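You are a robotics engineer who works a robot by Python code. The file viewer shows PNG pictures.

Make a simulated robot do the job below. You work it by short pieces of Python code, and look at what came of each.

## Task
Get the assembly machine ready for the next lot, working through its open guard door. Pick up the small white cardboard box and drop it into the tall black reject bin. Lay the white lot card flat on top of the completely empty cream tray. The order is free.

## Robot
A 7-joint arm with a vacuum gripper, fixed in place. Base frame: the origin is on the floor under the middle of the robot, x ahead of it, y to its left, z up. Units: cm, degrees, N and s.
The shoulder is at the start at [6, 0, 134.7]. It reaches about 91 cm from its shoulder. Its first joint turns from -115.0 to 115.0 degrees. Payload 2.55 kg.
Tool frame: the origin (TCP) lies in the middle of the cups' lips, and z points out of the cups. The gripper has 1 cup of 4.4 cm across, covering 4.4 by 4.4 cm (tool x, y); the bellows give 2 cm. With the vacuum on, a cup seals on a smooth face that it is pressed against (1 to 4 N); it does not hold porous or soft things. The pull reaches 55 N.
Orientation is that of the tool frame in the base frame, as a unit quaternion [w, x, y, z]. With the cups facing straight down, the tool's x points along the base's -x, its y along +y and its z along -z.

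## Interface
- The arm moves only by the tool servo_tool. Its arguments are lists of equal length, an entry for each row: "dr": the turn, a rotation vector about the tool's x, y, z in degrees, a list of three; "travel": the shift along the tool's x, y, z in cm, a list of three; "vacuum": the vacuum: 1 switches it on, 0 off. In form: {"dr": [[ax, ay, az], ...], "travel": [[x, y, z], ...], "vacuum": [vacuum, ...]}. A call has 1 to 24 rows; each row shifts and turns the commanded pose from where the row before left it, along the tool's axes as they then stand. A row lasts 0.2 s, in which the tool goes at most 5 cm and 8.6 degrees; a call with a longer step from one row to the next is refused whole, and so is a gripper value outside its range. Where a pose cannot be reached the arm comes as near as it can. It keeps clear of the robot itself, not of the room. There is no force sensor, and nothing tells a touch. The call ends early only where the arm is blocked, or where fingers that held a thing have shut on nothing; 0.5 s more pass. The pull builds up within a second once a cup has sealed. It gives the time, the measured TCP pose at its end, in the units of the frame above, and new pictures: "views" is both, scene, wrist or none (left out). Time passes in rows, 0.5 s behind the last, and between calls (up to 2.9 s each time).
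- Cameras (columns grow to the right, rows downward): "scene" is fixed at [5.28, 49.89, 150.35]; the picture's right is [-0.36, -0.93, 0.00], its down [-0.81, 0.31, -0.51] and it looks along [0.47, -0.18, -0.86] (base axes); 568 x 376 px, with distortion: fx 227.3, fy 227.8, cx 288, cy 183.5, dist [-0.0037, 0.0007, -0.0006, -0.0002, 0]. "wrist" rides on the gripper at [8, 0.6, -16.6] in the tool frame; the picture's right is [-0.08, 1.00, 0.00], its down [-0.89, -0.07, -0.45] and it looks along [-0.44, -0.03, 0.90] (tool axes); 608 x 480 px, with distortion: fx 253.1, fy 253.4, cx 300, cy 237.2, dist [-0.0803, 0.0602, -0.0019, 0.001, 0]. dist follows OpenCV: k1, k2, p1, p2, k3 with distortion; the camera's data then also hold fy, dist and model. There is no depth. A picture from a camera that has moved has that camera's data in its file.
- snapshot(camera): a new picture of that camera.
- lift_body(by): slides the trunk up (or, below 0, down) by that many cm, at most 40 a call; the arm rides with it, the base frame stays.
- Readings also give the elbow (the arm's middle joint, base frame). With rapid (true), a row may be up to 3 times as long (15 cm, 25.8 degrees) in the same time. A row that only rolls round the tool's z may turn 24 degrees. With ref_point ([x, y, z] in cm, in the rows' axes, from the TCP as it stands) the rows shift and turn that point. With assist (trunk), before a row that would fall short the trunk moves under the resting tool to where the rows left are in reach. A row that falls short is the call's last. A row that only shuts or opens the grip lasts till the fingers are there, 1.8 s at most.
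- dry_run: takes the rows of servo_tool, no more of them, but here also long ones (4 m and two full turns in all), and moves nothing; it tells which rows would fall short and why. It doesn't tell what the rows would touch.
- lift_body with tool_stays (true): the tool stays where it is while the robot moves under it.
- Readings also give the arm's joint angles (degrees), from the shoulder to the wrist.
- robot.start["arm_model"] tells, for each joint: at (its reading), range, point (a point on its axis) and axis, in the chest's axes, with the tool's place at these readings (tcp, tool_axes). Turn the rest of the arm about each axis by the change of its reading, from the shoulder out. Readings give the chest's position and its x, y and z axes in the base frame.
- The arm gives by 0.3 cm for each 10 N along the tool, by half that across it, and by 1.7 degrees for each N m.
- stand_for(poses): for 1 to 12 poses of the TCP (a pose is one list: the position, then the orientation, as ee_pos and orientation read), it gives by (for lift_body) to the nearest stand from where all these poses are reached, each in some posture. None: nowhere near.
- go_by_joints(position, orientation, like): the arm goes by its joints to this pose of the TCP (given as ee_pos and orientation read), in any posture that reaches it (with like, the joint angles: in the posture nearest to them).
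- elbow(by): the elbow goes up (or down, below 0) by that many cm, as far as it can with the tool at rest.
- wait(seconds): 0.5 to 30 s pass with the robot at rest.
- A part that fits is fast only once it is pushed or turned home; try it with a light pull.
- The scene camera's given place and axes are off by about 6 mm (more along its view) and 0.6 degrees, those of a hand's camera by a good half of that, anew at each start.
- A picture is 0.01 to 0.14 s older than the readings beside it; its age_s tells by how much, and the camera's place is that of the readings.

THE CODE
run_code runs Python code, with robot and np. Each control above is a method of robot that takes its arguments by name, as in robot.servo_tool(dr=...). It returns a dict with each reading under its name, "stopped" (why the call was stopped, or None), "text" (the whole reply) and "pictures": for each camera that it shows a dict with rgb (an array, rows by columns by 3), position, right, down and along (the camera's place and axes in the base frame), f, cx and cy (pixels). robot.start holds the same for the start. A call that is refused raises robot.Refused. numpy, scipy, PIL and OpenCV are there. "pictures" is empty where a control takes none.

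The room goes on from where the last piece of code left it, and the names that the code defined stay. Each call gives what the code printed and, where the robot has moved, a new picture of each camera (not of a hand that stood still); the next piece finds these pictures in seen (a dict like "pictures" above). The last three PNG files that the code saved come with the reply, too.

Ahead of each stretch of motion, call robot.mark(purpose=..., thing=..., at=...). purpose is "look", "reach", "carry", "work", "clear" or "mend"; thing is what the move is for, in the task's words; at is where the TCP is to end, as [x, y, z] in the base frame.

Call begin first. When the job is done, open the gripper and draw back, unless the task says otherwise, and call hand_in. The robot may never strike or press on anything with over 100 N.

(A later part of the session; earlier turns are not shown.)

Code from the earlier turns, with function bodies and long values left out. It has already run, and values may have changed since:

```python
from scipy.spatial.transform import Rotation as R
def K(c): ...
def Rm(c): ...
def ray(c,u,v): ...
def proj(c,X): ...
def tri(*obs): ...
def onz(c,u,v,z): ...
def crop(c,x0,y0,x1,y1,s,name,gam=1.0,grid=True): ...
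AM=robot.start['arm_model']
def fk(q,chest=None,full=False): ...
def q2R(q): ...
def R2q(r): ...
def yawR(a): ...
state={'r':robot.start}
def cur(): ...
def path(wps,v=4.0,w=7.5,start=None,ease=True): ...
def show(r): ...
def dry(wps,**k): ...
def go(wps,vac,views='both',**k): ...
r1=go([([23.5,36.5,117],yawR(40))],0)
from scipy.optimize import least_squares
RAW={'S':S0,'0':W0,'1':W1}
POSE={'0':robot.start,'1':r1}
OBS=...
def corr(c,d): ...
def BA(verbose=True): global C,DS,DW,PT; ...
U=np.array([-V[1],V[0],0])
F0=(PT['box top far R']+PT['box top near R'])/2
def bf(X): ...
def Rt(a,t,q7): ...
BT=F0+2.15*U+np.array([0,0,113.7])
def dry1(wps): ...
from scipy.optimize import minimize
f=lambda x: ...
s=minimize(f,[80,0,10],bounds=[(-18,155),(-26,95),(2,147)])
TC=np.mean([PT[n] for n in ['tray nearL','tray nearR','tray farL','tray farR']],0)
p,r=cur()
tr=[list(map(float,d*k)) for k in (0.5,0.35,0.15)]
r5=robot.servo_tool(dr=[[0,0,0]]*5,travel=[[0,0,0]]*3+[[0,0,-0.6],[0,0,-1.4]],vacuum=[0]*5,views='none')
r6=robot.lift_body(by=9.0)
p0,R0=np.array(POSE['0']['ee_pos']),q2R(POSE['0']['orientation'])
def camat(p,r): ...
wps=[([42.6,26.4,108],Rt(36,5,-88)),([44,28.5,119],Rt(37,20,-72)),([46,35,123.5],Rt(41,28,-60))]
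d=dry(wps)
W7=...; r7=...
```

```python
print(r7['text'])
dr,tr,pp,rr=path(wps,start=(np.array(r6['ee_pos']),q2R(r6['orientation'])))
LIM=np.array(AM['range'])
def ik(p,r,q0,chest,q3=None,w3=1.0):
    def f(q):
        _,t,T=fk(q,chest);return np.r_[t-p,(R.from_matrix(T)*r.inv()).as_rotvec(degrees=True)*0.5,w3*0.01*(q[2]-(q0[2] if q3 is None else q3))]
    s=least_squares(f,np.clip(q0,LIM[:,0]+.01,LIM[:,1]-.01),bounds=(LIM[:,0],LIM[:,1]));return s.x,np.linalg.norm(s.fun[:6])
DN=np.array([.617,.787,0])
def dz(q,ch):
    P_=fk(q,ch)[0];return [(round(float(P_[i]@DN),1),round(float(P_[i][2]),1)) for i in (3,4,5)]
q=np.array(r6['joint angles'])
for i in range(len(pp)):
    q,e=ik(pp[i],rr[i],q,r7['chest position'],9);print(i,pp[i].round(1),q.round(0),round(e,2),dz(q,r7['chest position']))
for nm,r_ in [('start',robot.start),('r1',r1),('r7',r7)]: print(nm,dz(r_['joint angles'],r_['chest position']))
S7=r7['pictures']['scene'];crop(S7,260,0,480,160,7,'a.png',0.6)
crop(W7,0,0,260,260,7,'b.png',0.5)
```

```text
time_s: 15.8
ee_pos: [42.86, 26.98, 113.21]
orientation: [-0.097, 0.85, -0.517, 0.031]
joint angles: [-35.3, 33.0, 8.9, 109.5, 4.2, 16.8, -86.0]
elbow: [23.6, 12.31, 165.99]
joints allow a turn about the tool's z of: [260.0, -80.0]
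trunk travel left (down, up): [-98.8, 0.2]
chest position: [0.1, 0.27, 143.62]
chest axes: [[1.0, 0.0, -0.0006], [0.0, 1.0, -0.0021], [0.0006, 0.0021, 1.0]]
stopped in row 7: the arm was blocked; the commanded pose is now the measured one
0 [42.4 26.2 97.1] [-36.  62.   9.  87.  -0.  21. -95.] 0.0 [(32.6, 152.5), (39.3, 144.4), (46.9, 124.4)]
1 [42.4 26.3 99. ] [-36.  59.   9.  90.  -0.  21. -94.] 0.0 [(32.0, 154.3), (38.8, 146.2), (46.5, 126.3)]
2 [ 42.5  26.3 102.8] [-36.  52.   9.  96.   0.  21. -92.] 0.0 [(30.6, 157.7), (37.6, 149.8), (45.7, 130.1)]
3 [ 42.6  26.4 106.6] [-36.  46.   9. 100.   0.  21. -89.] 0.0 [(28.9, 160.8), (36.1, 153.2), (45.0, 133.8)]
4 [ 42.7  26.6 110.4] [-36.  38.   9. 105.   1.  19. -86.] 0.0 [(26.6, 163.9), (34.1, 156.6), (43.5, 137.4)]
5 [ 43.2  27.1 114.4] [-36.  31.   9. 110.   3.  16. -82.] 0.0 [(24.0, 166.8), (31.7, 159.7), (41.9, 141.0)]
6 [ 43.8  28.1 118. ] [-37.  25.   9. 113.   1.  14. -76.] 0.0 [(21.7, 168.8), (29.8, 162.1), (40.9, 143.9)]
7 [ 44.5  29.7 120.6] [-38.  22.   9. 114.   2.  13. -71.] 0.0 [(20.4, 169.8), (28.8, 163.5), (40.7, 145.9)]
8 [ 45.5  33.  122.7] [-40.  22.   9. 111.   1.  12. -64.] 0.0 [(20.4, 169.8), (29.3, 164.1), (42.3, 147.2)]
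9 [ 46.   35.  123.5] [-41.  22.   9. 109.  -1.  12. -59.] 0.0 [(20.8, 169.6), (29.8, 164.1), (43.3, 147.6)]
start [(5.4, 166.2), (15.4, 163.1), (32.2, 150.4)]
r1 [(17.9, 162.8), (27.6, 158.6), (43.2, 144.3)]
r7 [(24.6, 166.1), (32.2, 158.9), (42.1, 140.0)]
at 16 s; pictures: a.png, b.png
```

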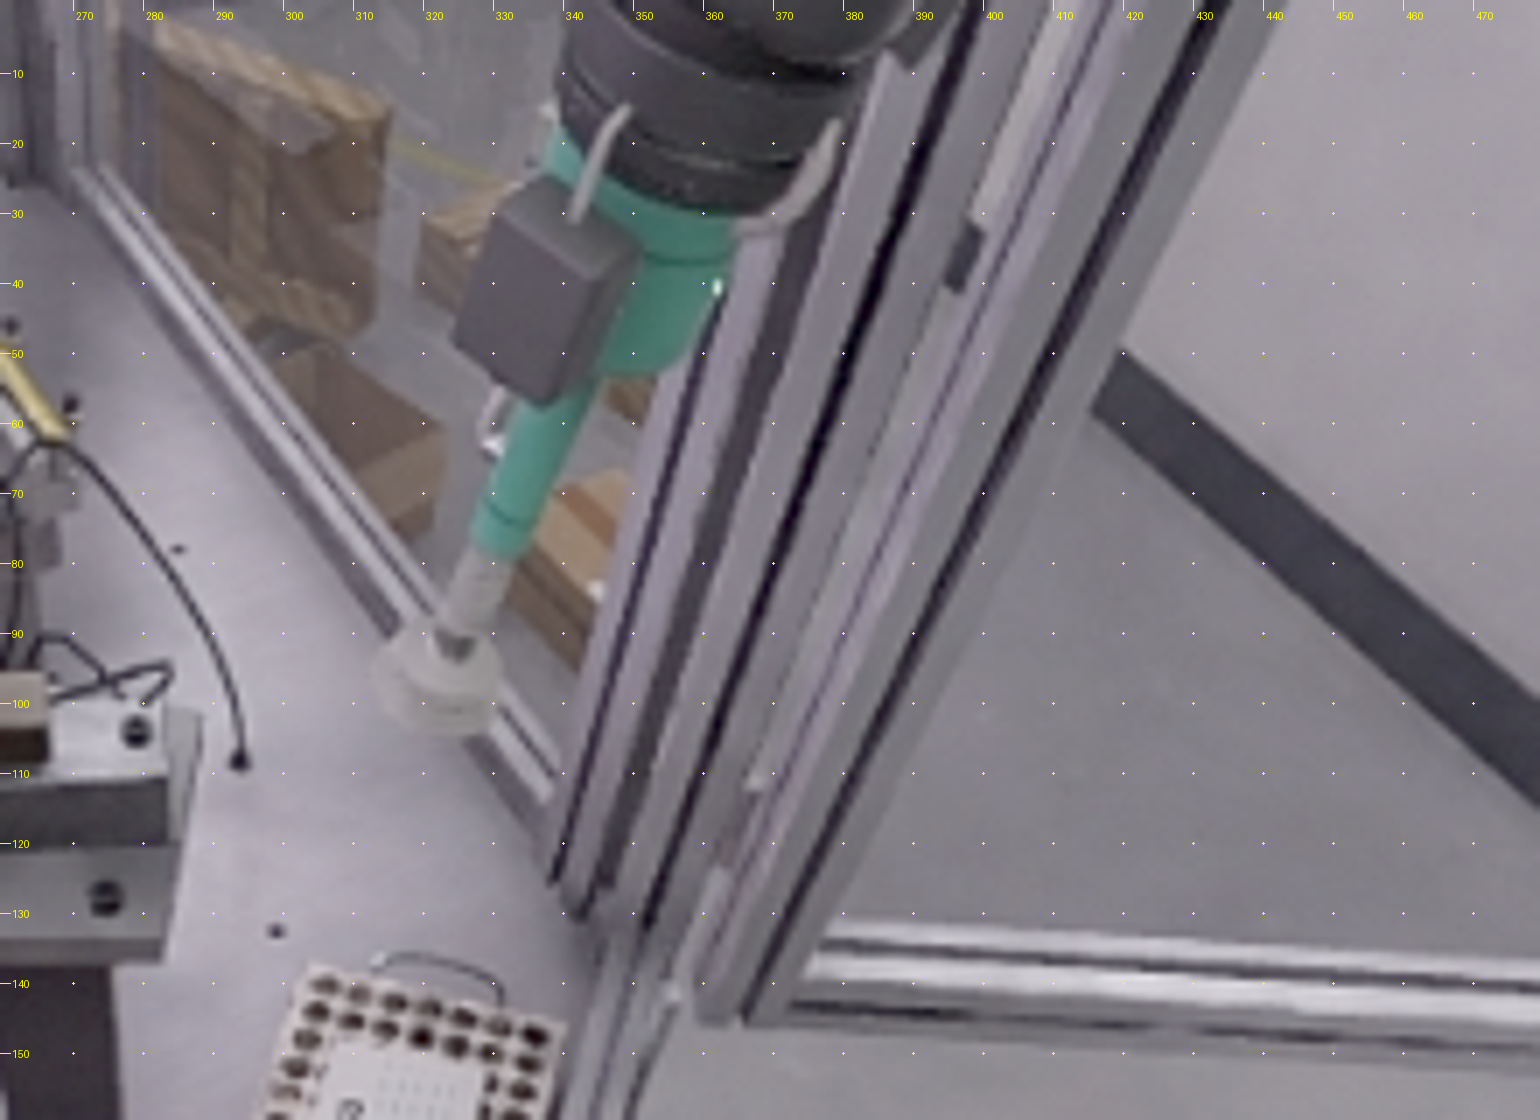

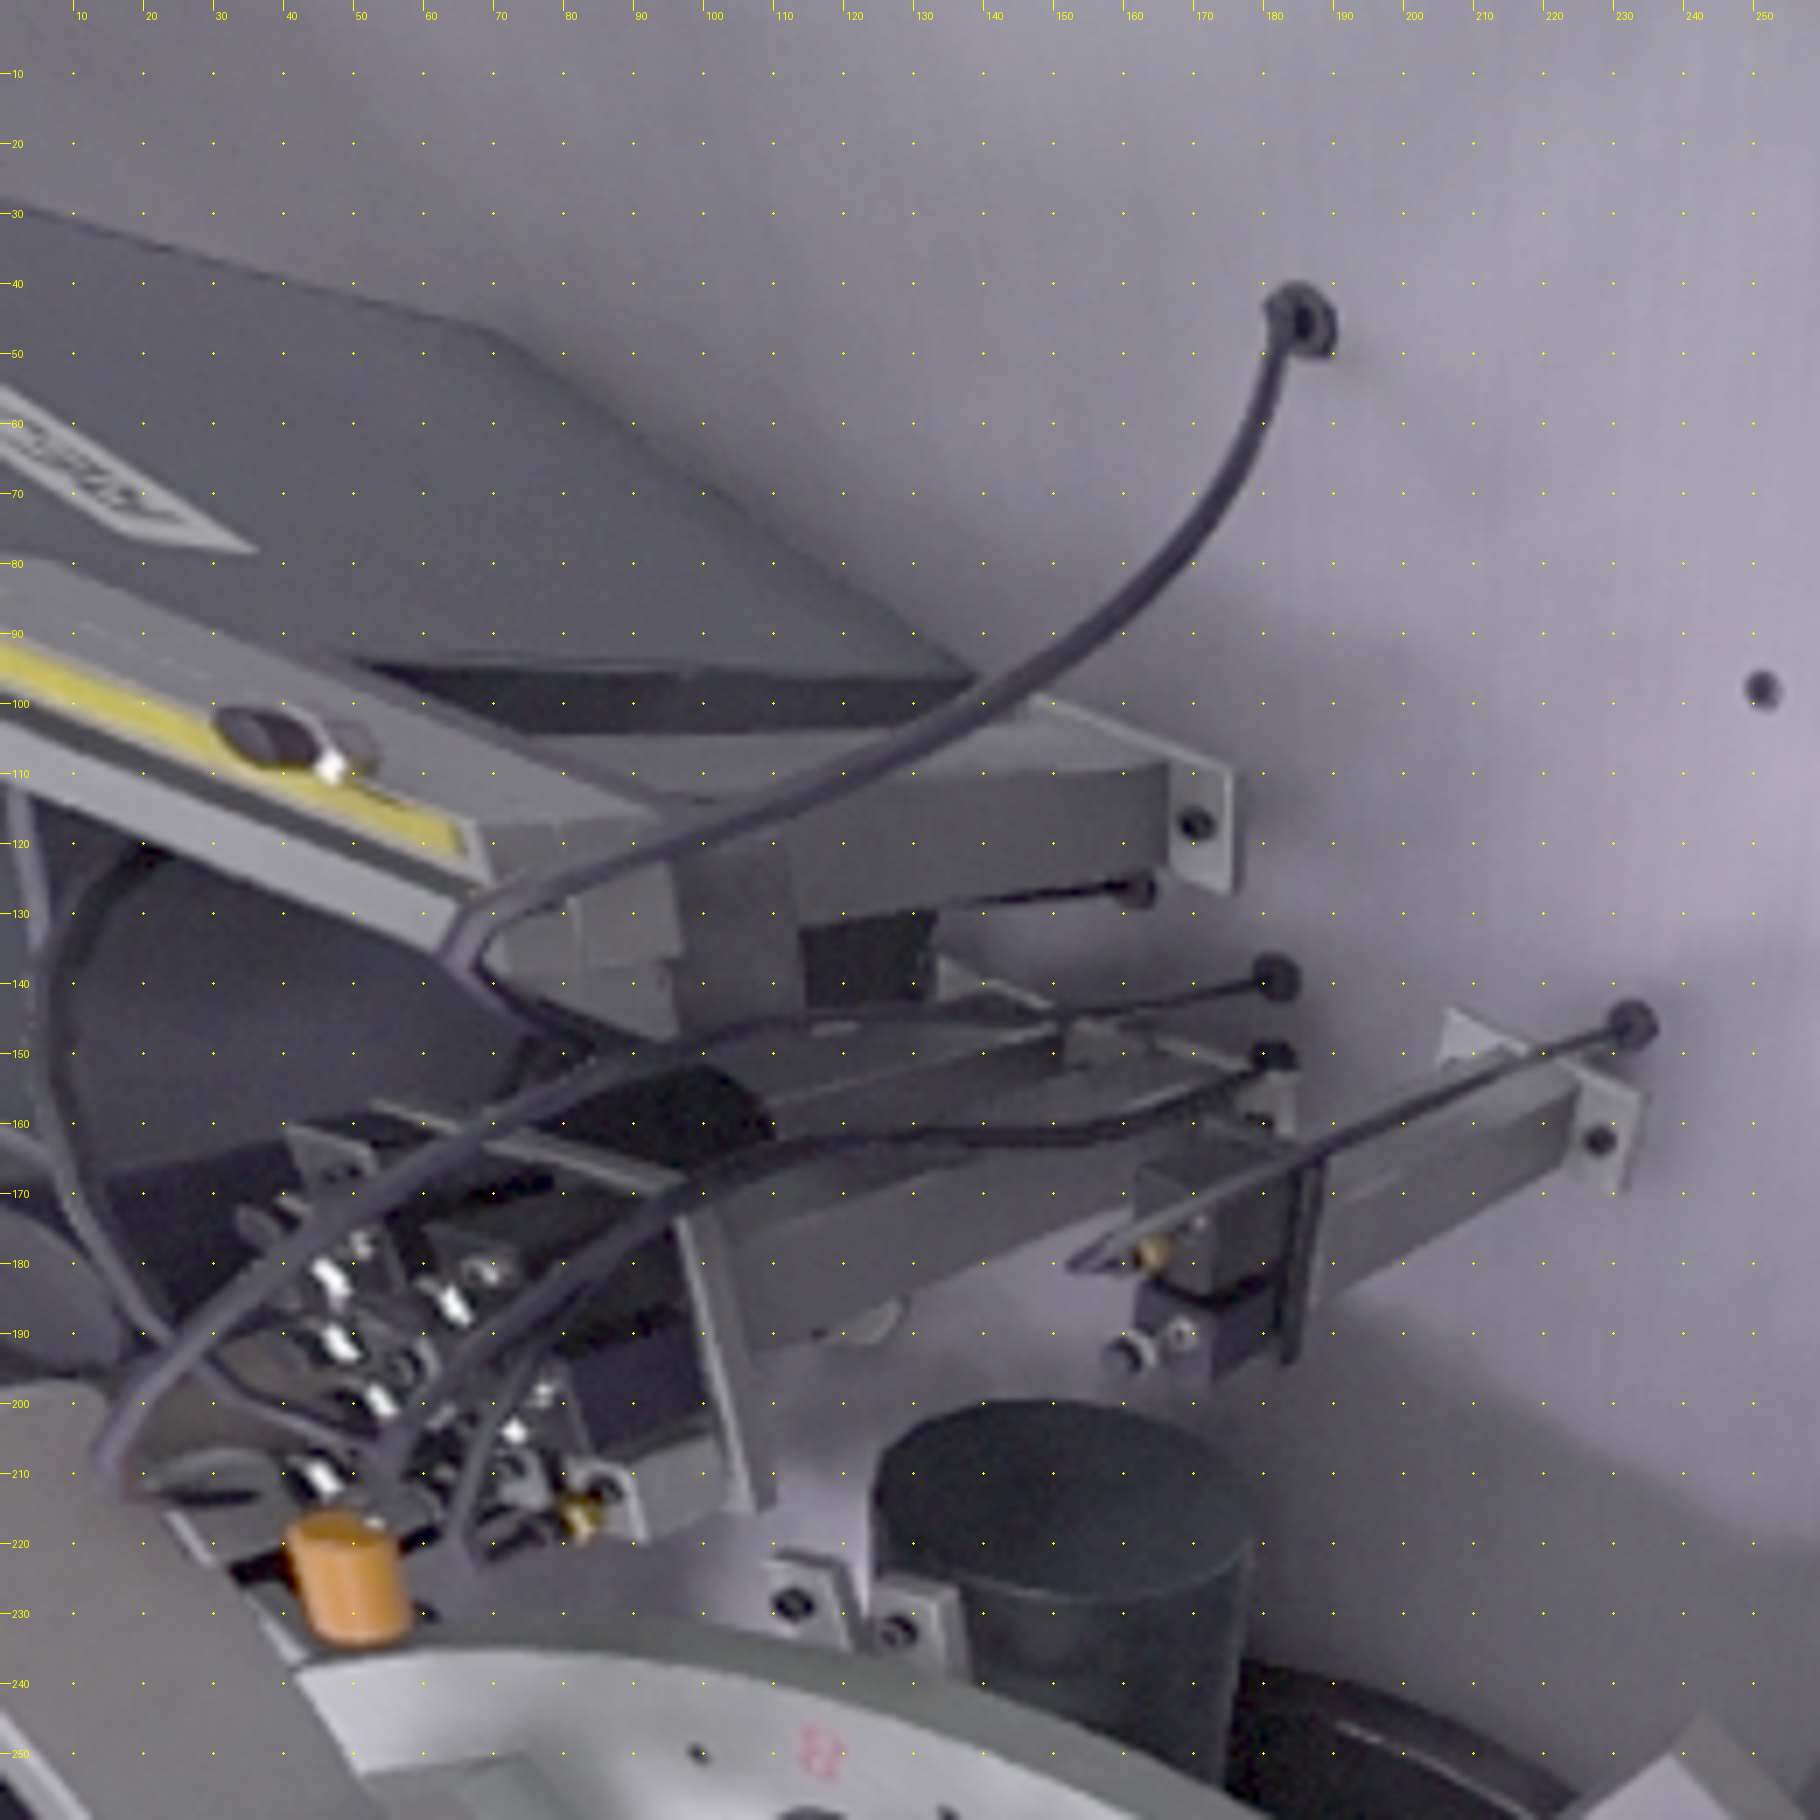

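```python
RAW['7']=W7;POSE['7']=r7
for n,uv in {'cable end':(185.3,45.4),'table hole1':(251.5,98.1),'cable end2':(232.7,145.8),'foot bolt':(228.1,162.4),'h farL':(280.3,113.8),'h farR':(341.2,75),'h nearR':(389.3,191),'h nearL':(333.5,214.2),'plate far c':(239.8,249.8),'blk bolt R':(249.5,312.5),'blk bolt L':(206,351.5),'brass':(82.6,216.3),'orange2':(49.5,225),'press foot bolt':(410.2,305.3),'press foot bolt3':(356.3,300.6),'ps1':(399.3,335.2),'ps2':(373.2,332.3),'box top far L':(181,379),'box top far R':(198,375.7)}.items(): OBS[n]['7']=uv
BA(False)
print({n:round(float(np.linalg.norm(proj(C['7'],PT[n])[0]-o['7'])),1) for n,o in OBS.items() if '7' in o})
print('bin bottom',onz(C['7'],140,96.5,84.1),onz(C['7'],70,47,84.1),'loop',tri((C['S'],283,94.5),(C['7'],231,289)))
print([ (n,PT[n].round(2)) for n in PT if 'box' in n or 'bin' in n])
def env(q,ch,d0=37):
    P_=fk(q,ch)[0];sp=[(P_[2],7.5),(P_[3],7.5)]+[(P_[4]+(P_[5]-P_[4])*s,4.7-0.7*max(s,0)) for s in np.linspace(-0.3,1,40)]
    best=0
    for c,r in sp:
        g=max(d0-c@DN,0)
        if g<r: best=max(best,c[2]+np.sqrt(r*r-g*g))
    return round(float(best),1)
for nm,r_ in [('r1',r1),('r6',r6),('r7',r7)]: print(nm,[env(r_['joint angles'],r_['chest position'],d) for d in (25,33,37,40)])
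ch=r7['chest position'];q7_=np.array(r7['joint angles'])
pv=np.array([50.,39.5,121]);Rv=Rt(42,48,-60)
qv,e=ik(pv,Rv,[-42,5,90,40,0,0,-60],ch,90);print(qv.round(1),e)
Rg=Rt(56.2,22,-80);pg=BT+[-0.4,-0.6,4.5]
qg,e=ik(pg,Rg,[-56,60,25,20,0,50,-80],ch,30);print(qg.round(1),e)
for a,b in ((q7_,qv),(qv,qg)):
  for s in np.linspace(0,1,9):
    q=a+(b-a)*s;print(round(s,2),fk(q,ch)[1].round(1),[env(q,ch,d) for d in (25,33,37,40)])
```

```text
scene [-0.35  0.79  1.62  0.26 -0.49 -0.08] wrist [ 0.22 -0.01 -1.43  0.2   0.    0.18] cost 70.91284928410371 211
[[ 0.03  0.05 -0.02 -0.03 -0.09  0.02]
 [ 0.    0.01  0.04 -0.01 -0.09  0.  ]
 [-0.01  0.01 -0.02  0.01  0.03 -0.02]
 [-0.03 -0.08  0.01 -0.    0.1  -0.  ]
 [-0.06 -0.   -0.01 -0.01  0.03  0.04]
 [ 0.07  0.01 -0.    0.06  0.01 -0.02]]
{'h nearL': 0.1, 'h farR': 0.2, 'h farL': 0.3, 'h nearR': 0.2, 'table hole1': 0.1, 'cable end': 0.5, 'cable end2': 0.1, 'foot bolt': 0.2, 'blk bolt R': 0.8, 'blk bolt L': 0.8, 'plate far c': 0.7, 'box top far R': 0.5, 'box top far L': 1.1, 'press foot bolt': 0.3, 'press foot bolt3': 0.3, 'ps1': 0.0, 'ps2': 0.0, 'orange2': 0.3, 'brass': 0.3}
bin bottom [79.77 32.58 84.1 ] [92.08 30.37 84.1 ] loop (array([ 46.34,  35.31, 113.94]), [0.0, 0.0])
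[('box top near R', array([ 40.75,  58.08, 113.96])), ('box top far R', array([ 46.76,  54.53, 113.62])), ('box top far L', array([ 49.1 ,  58.03, 113.59])), ('box bot near R', array([ 40.83,  58.15, 105.95])), ('binFL', array([ 92.23,  40.15, 104.79])), ('binFR', array([ 91.45,  30.44, 104.22]))]
r1 [167.2, 159.9, 156.0, 153.0]
r6 [160.1, 160.1, 158.7, 154.1]
r7 [173.6, 167.4, 159.8, 153.6]
[-42.  -10.3  90.   53.7  -0.   -1.3 -60. ] 4.840428840282429e-14
[-56.3  51.3  30.   31.1  -0.   45.6 -79.9] 3.17839684833766e-14
0.0 [ 43.   26.8 113.3] [173.6, 167.4, 159.8, 153.6]
0.12 [ 44.7  28.7 114.2] [173.2, 166.7, 159.6, 154.0]
0.25 [ 46.2  30.6 115.1] [172.5, 165.5, 159.0, 153.9]
0.38 [ 47.5  32.3 116.1] [171.6, 164.0, 158.0, 153.3]
0.5 [ 48.5  34.  117. ] [170.4, 162.4, 156.8, 152.5]
0.62 [ 49.2  35.6 118. ] [168.7, 160.5, 155.3, 151.4]
0.75 [ 49.7  37.  119. ] [166.5, 158.5, 153.7, 150.1]
0.88 [ 50.   38.3 120. ] [164.2, 156.4, 151.9, 148.6]
1.0 [ 50.   39.5 121. ] [162.0, 154.1, 150.1, 147.0]
0.0 [ 50.   39.5 121. ] [162.0, 154.1, 150.1, 147.0]
0.12 [ 50.1  42.1 121.2] [163.5, 157.3, 153.6, 150.8]
0.25 [ 50.   44.7 121.3] [164.9, 159.6, 156.3, 153.8]
0.38 [ 49.7  47.3 121.2] [165.4, 161.3, 158.4, 156.1]
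0.5 [ 49.1  49.7 120.9] [164.9, 162.3, 159.7, 157.7]
0.62 [ 48.4  52.  120.4] [164.0, 162.4, 160.4, 158.6]
0.75 [ 47.3  54.1 119.8] [162.8, 161.7, 160.5, 158.9]
0.88 [ 46.   55.9 119. ] [161.4, 161.0, 160.0, 158.7]
1.0 [ 44.5  57.5 118.2] [159.8, 159.7, 158.9, 157.9]
at 16 s; pictures: none, as the robot has not moved
```

```python
for pv,Rv,q3 in [([50,44,120],Rt(45,45,-60),92),([50,48,120],Rt(47.5,45,-60),92)]:
    qv,e=ik(np.array(pv),Rv,[-42,5,90,40,0,0,-60],ch,q3);print(qv.round(1),e)
    qg,e=ik(pg,Rg,[-56,60,25,20,0,50,-80],ch,50);print(qg.round(1),e)
    for a,b in ((q7_,qv),(qv,qg)):
      for s in np.linspace(0,1,7):
        q=a+(b-a)*s;print(round(s,2),fk(q,ch)[1].round(1),[env(q,ch,d) for d in (25,33,37,40)])
for t in (15,16,18):
  for q3 in (-10,0,10,20,30):
    q,e=ik(BT,Rt(56.2,t,-80),[-56,60,25,20,0,50,-80],ch,q3);print(t,q.round(1),round(e,2),[env(q,ch,d) for d in (25,33,37,40)])
```

```text
[-45.1  -0.9  92.   35.8  -0.6   8.1 -59.3] 1.1327140968072413e-10
[-56.3  52.1  47.4   3.5  -0.   55.  -79.9] 0.0029084747004353424
0.0 [ 43.   26.8 113.3] [173.6, 167.4, 159.8, 153.6]
0.17 [ 45.7  30.3 114.1] [172.4, 166.8, 160.4, 155.2]
0.33 [ 47.7  33.6 115.1] [170.9, 165.4, 159.8, 155.4]
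0.5 [ 49.2  36.6 116.1] [169.1, 163.3, 158.5, 154.7]
0.67 [ 50.1  39.4 117.2] [166.8, 160.8, 156.6, 153.3]
0.83 [ 50.3  41.9 118.5] [164.0, 158.1, 154.4, 151.5]
1.0 [ 50.  44. 120.] [160.7, 155.2, 152.0, 149.6]
0.0 [ 50.  44. 120.] [160.7, 155.2, 152.0, 149.6]
0.17 [ 50.   46.9 120.2] [161.5, 157.3, 154.5, 152.4]
0.33 [ 49.6  49.6 120.1] [161.4, 158.3, 156.1, 154.3]
0.5 [ 48.8  52.1 119.9] [160.3, 158.6, 156.7, 155.3]
0.67 [ 47.8  54.3 119.5] [158.7, 157.9, 156.5, 155.4]
0.83 [ 46.3  56.1 118.9] [156.8, 156.3, 155.7, 154.8]
1.0 [ 44.5  57.5 118.2] [154.6, 154.5, 154.2, 153.6]
[-47.6   7.7  92.   22.2  -0.3  13.1 -59.6] 1.9854197705766563e-13
[-56.3  52.1  47.4   3.5  -0.   55.  -79.9] 0.0029084747004353424
0.0 [ 43.   26.8 113.3] [173.6, 167.4, 159.8, 153.6]
0.17 [ 46.1  31.1 113.9] [171.8, 166.9, 161.1, 156.1]
0.33 [ 48.5  35.2 114.6] [169.8, 165.5, 160.6, 156.6]
0.5 [ 50.   39.1 115.6] [167.6, 163.5, 159.2, 155.8]
0.67 [ 50.8  42.5 116.7] [165.2, 160.8, 157.2, 154.3]
0.83 [ 50.7  45.5 118.2] [162.5, 157.9, 154.8, 152.4]
1.0 [ 50.  48. 120.] [159.2, 155.1, 152.4, 150.4]
0.0 [ 50.  48. 120.] [159.2, 155.1, 152.4, 150.4]
0.17 [ 49.7  50.1 120. ] [159.8, 156.4, 154.2, 152.4]
0.33 [ 49.1  52.1 119.8] [159.5, 157.2, 155.2, 153.7]
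0.5 [ 48.3  53.8 119.5] [158.6, 157.4, 155.7, 154.4]
0.67 [ 47.3  55.3 119.2] [157.5, 156.8, 155.7, 154.6]
0.83 [ 46.   56.6 118.7] [156.2, 155.8, 155.1, 154.3]
1.0 [ 44.5  57.5 118.2] [154.6, 154.5, 154.2, 153.6]
15 [-56.3  82.9 -12.   38.8  -0.   55.  -79.9] 0.18 [154.8, 154.8, 154.6, 154.2]
15 [-56.3  81.6  -9.3  37.5  -0.   55.  -79.9] 0.18 [154.8, 154.8, 154.6, 154.1]
15 [-56.3  80.4  -7.   36.3  -0.   55.  -79.9] 0.2 [154.8, 154.8, 154.6, 154.1]
15 [-56.3  79.4  -5.   35.2  -0.   55.  -79.9] 0.22 [154.8, 154.8, 154.6, 154.1]
15 [-56.3  78.6  -3.4  34.4  -0.   55.  -79.9] 0.24 [154.8, 154.8, 154.5, 154.1]
16 [-56.3  80.9 -10.   39.9  -0.   53.2 -79.9] 0.0 [155.4, 155.4, 155.1, 154.6]
16 [-56.3  76.7   0.   33.2  -0.   54.1 -79.9] 0.0 [154.9, 154.9, 154.6, 154.2]
16 [-56.3  75.    5.2  28.8  -0.   55.  -79.9] 0.02 [154.3, 154.3, 154.1, 153.7]
16 [-56.3  74.5   6.3  28.1  -0.   55.  -79.9] 0.05 [154.3, 154.3, 154.0, 153.7]
16 [-56.3  74.    7.3  27.5  -0.   55.  -79.9] 0.08 [154.3, 154.3, 154.0, 153.6]
18 [-56.3  77.6 -10.   47.2  -0.   47.2 -79.9] 0.0 [157.2, 157.2, 156.9, 156.1]
18 [-56.3  73.2   0.   40.9  -0.   47.9 -79.9] 0.0 [156.8, 156.8, 156.5, 155.7]
18 [-56.3  69.7  10.   32.6  -0.   49.7 -79.9] 0.0 [155.9, 155.9, 155.4, 154.9]
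18 [-56.3  67.8  20.   21.2  -0.   53.  -79.9] 0.0 [154.1, 154.1, 153.5, 153.3]
18 [-56.3  67.8  24.   15.2  -0.   55.  -79.9] 0.01 [153.0, 153.0, 152.5, 152.2]
at 16 s; pictures: none, as the robot has not moved
```

```python
pv=np.array([50.,39.5,121]);Rv=Rt(42,48,-60)
qv,e=ik(pv,Rv,[-42,5,90,40,0,0,-60],ch,90)
robot.mark(purpose='reach',thing='small white cardboard box',at=[44.9,58.1,113.7])
r8=robot.go_by_joints(position=list(map(float,pv)),orientation=list(map(float,R2q(Rv))),like=list(map(float,qv)));state['r']=r8;print(r8['text'])
W8=robot.snapshot(camera='wrist')['pictures']['wrist'];crop(W8,0,0,608,480,3,'a.png',0.6)
```

```text
time_s: 19.7
ee_pos: [49.81, 39.57, 120.9]
orientation: [-0.399, 0.711, -0.576, 0.063]
joint angles: [-41.8, 29.9, 13.7, 109.6, -0.5, -21.1, -59.5]
elbow: [21.36, 14.05, 166.14]
trunk travel left (down, up): [-98.8, 0.2]
chest position: [0.09, 0.29, 143.62]
chest axes: [[1.0, 0.0, -0.0006], [0.0, 1.0, -0.0023], [0.0006, 0.0023, 1.0]]
at 20 s; pictures: scene, wrist, a.png
```

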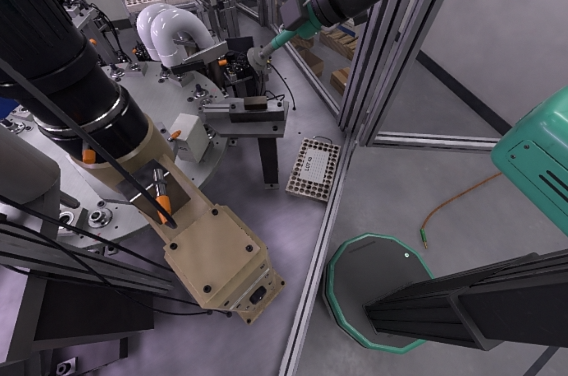

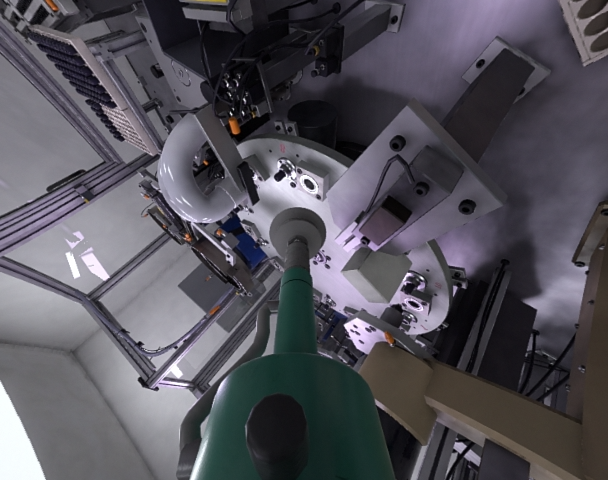

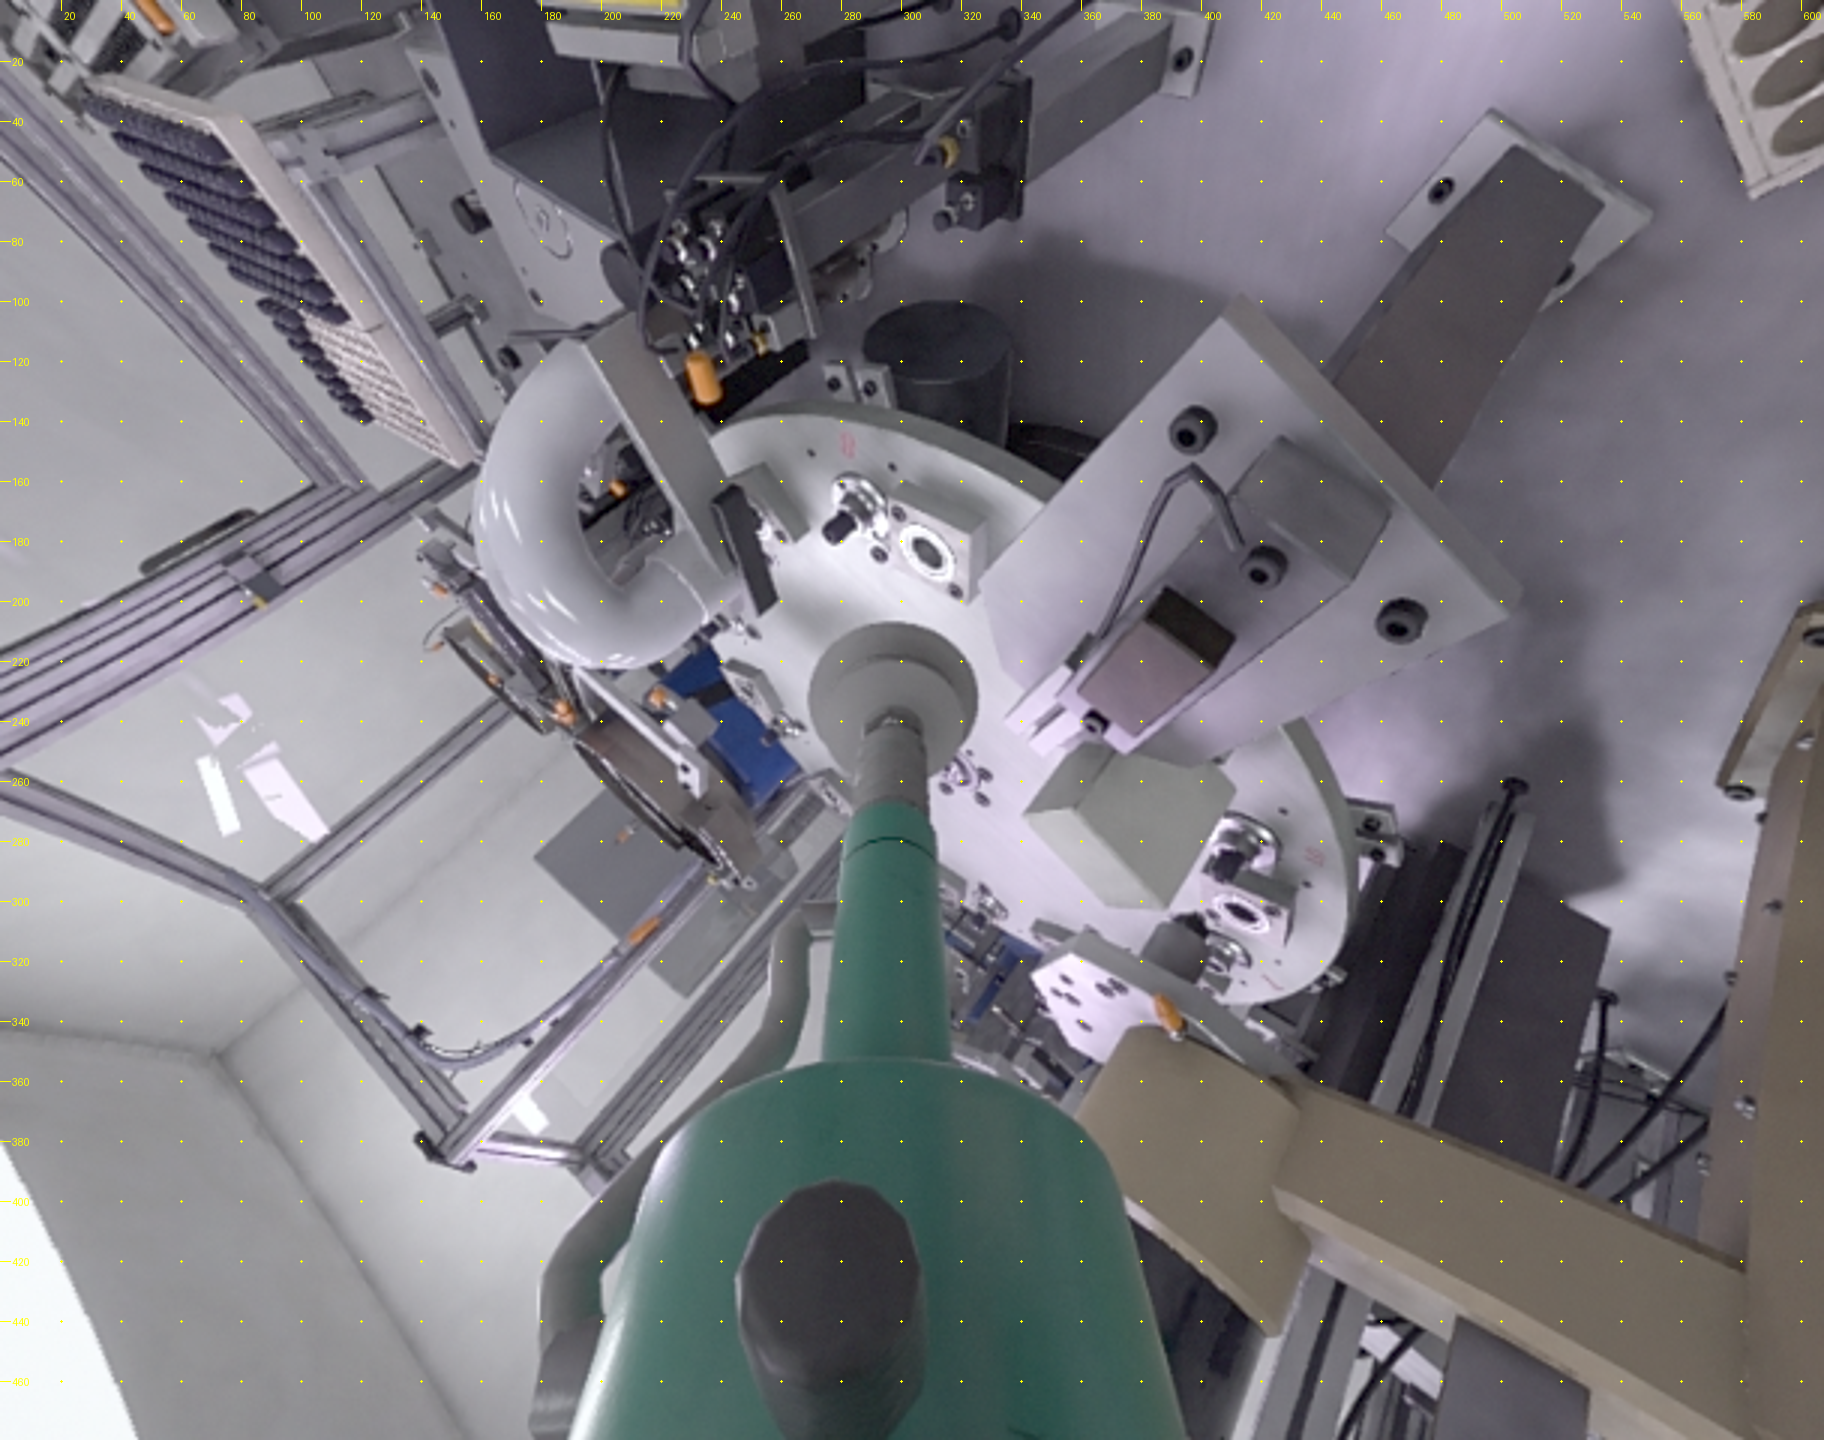

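```python
RAW['8']=W8;POSE['8']=r8
c8=corr(W8,DW)
for uv in [(105,163),(112,160),(118,165)]:
    B=onz(c8,*uv,87);print('base',B)
    for t in [(0,255),(0,268)]:
        o,d=ray(c8,*t);s=np.linalg.norm((B-o)[:2])/np.linalg.norm(d[:2]);print('  ',(o+s*d).round(1))
for t in [(88,297),(80,303),(150,382),(190,385)]:
    o,d=ray(c8,*t);print(t,[(o+d*(z-o[2])/d[2]).round(0) for z in (160,170,180)])
print([env(r8['joint angles'],ch,d) for d in (25,33,37,40)])
crop(W8,0,100,220,410,6,'a.png',0.9)
crop(W8,310,190,460,360,10,'b.png',0.9)
crop(W8,120,0,330,150,8,'c.png',0.6)
```

```text
base [413.82 225.86  87.  ]
   [399.1 250.8 230.2]
   [393.3 259.6 240.1]
base [348.31 191.12  87.  ]
   [336.6 210.9 212.5]
   [331.8 218.2 220.7]
base [337.92 193.07  87.  ]
   [329.8 206.5 210.6]
   [325.1 213.7 218.6]
(88, 297) [array([145., 124., 160.]), array([178., 157., 170.]), array([212., 190., 180.])]
(80, 303) [array([135., 114., 160.]), array([165., 144., 170.]), array([195., 173., 180.])]
(150, 382) [array([ 91., 119., 160.]), array([107., 151., 170.]), array([122., 182., 180.])]
(190, 385) [array([ 92., 154., 160.]), array([108., 197., 170.]), array([124., 239., 180.])]
[173.6, 167.6, 159.8, 153.2]
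at 20 s; pictures: a.png, b.png, c.png
```

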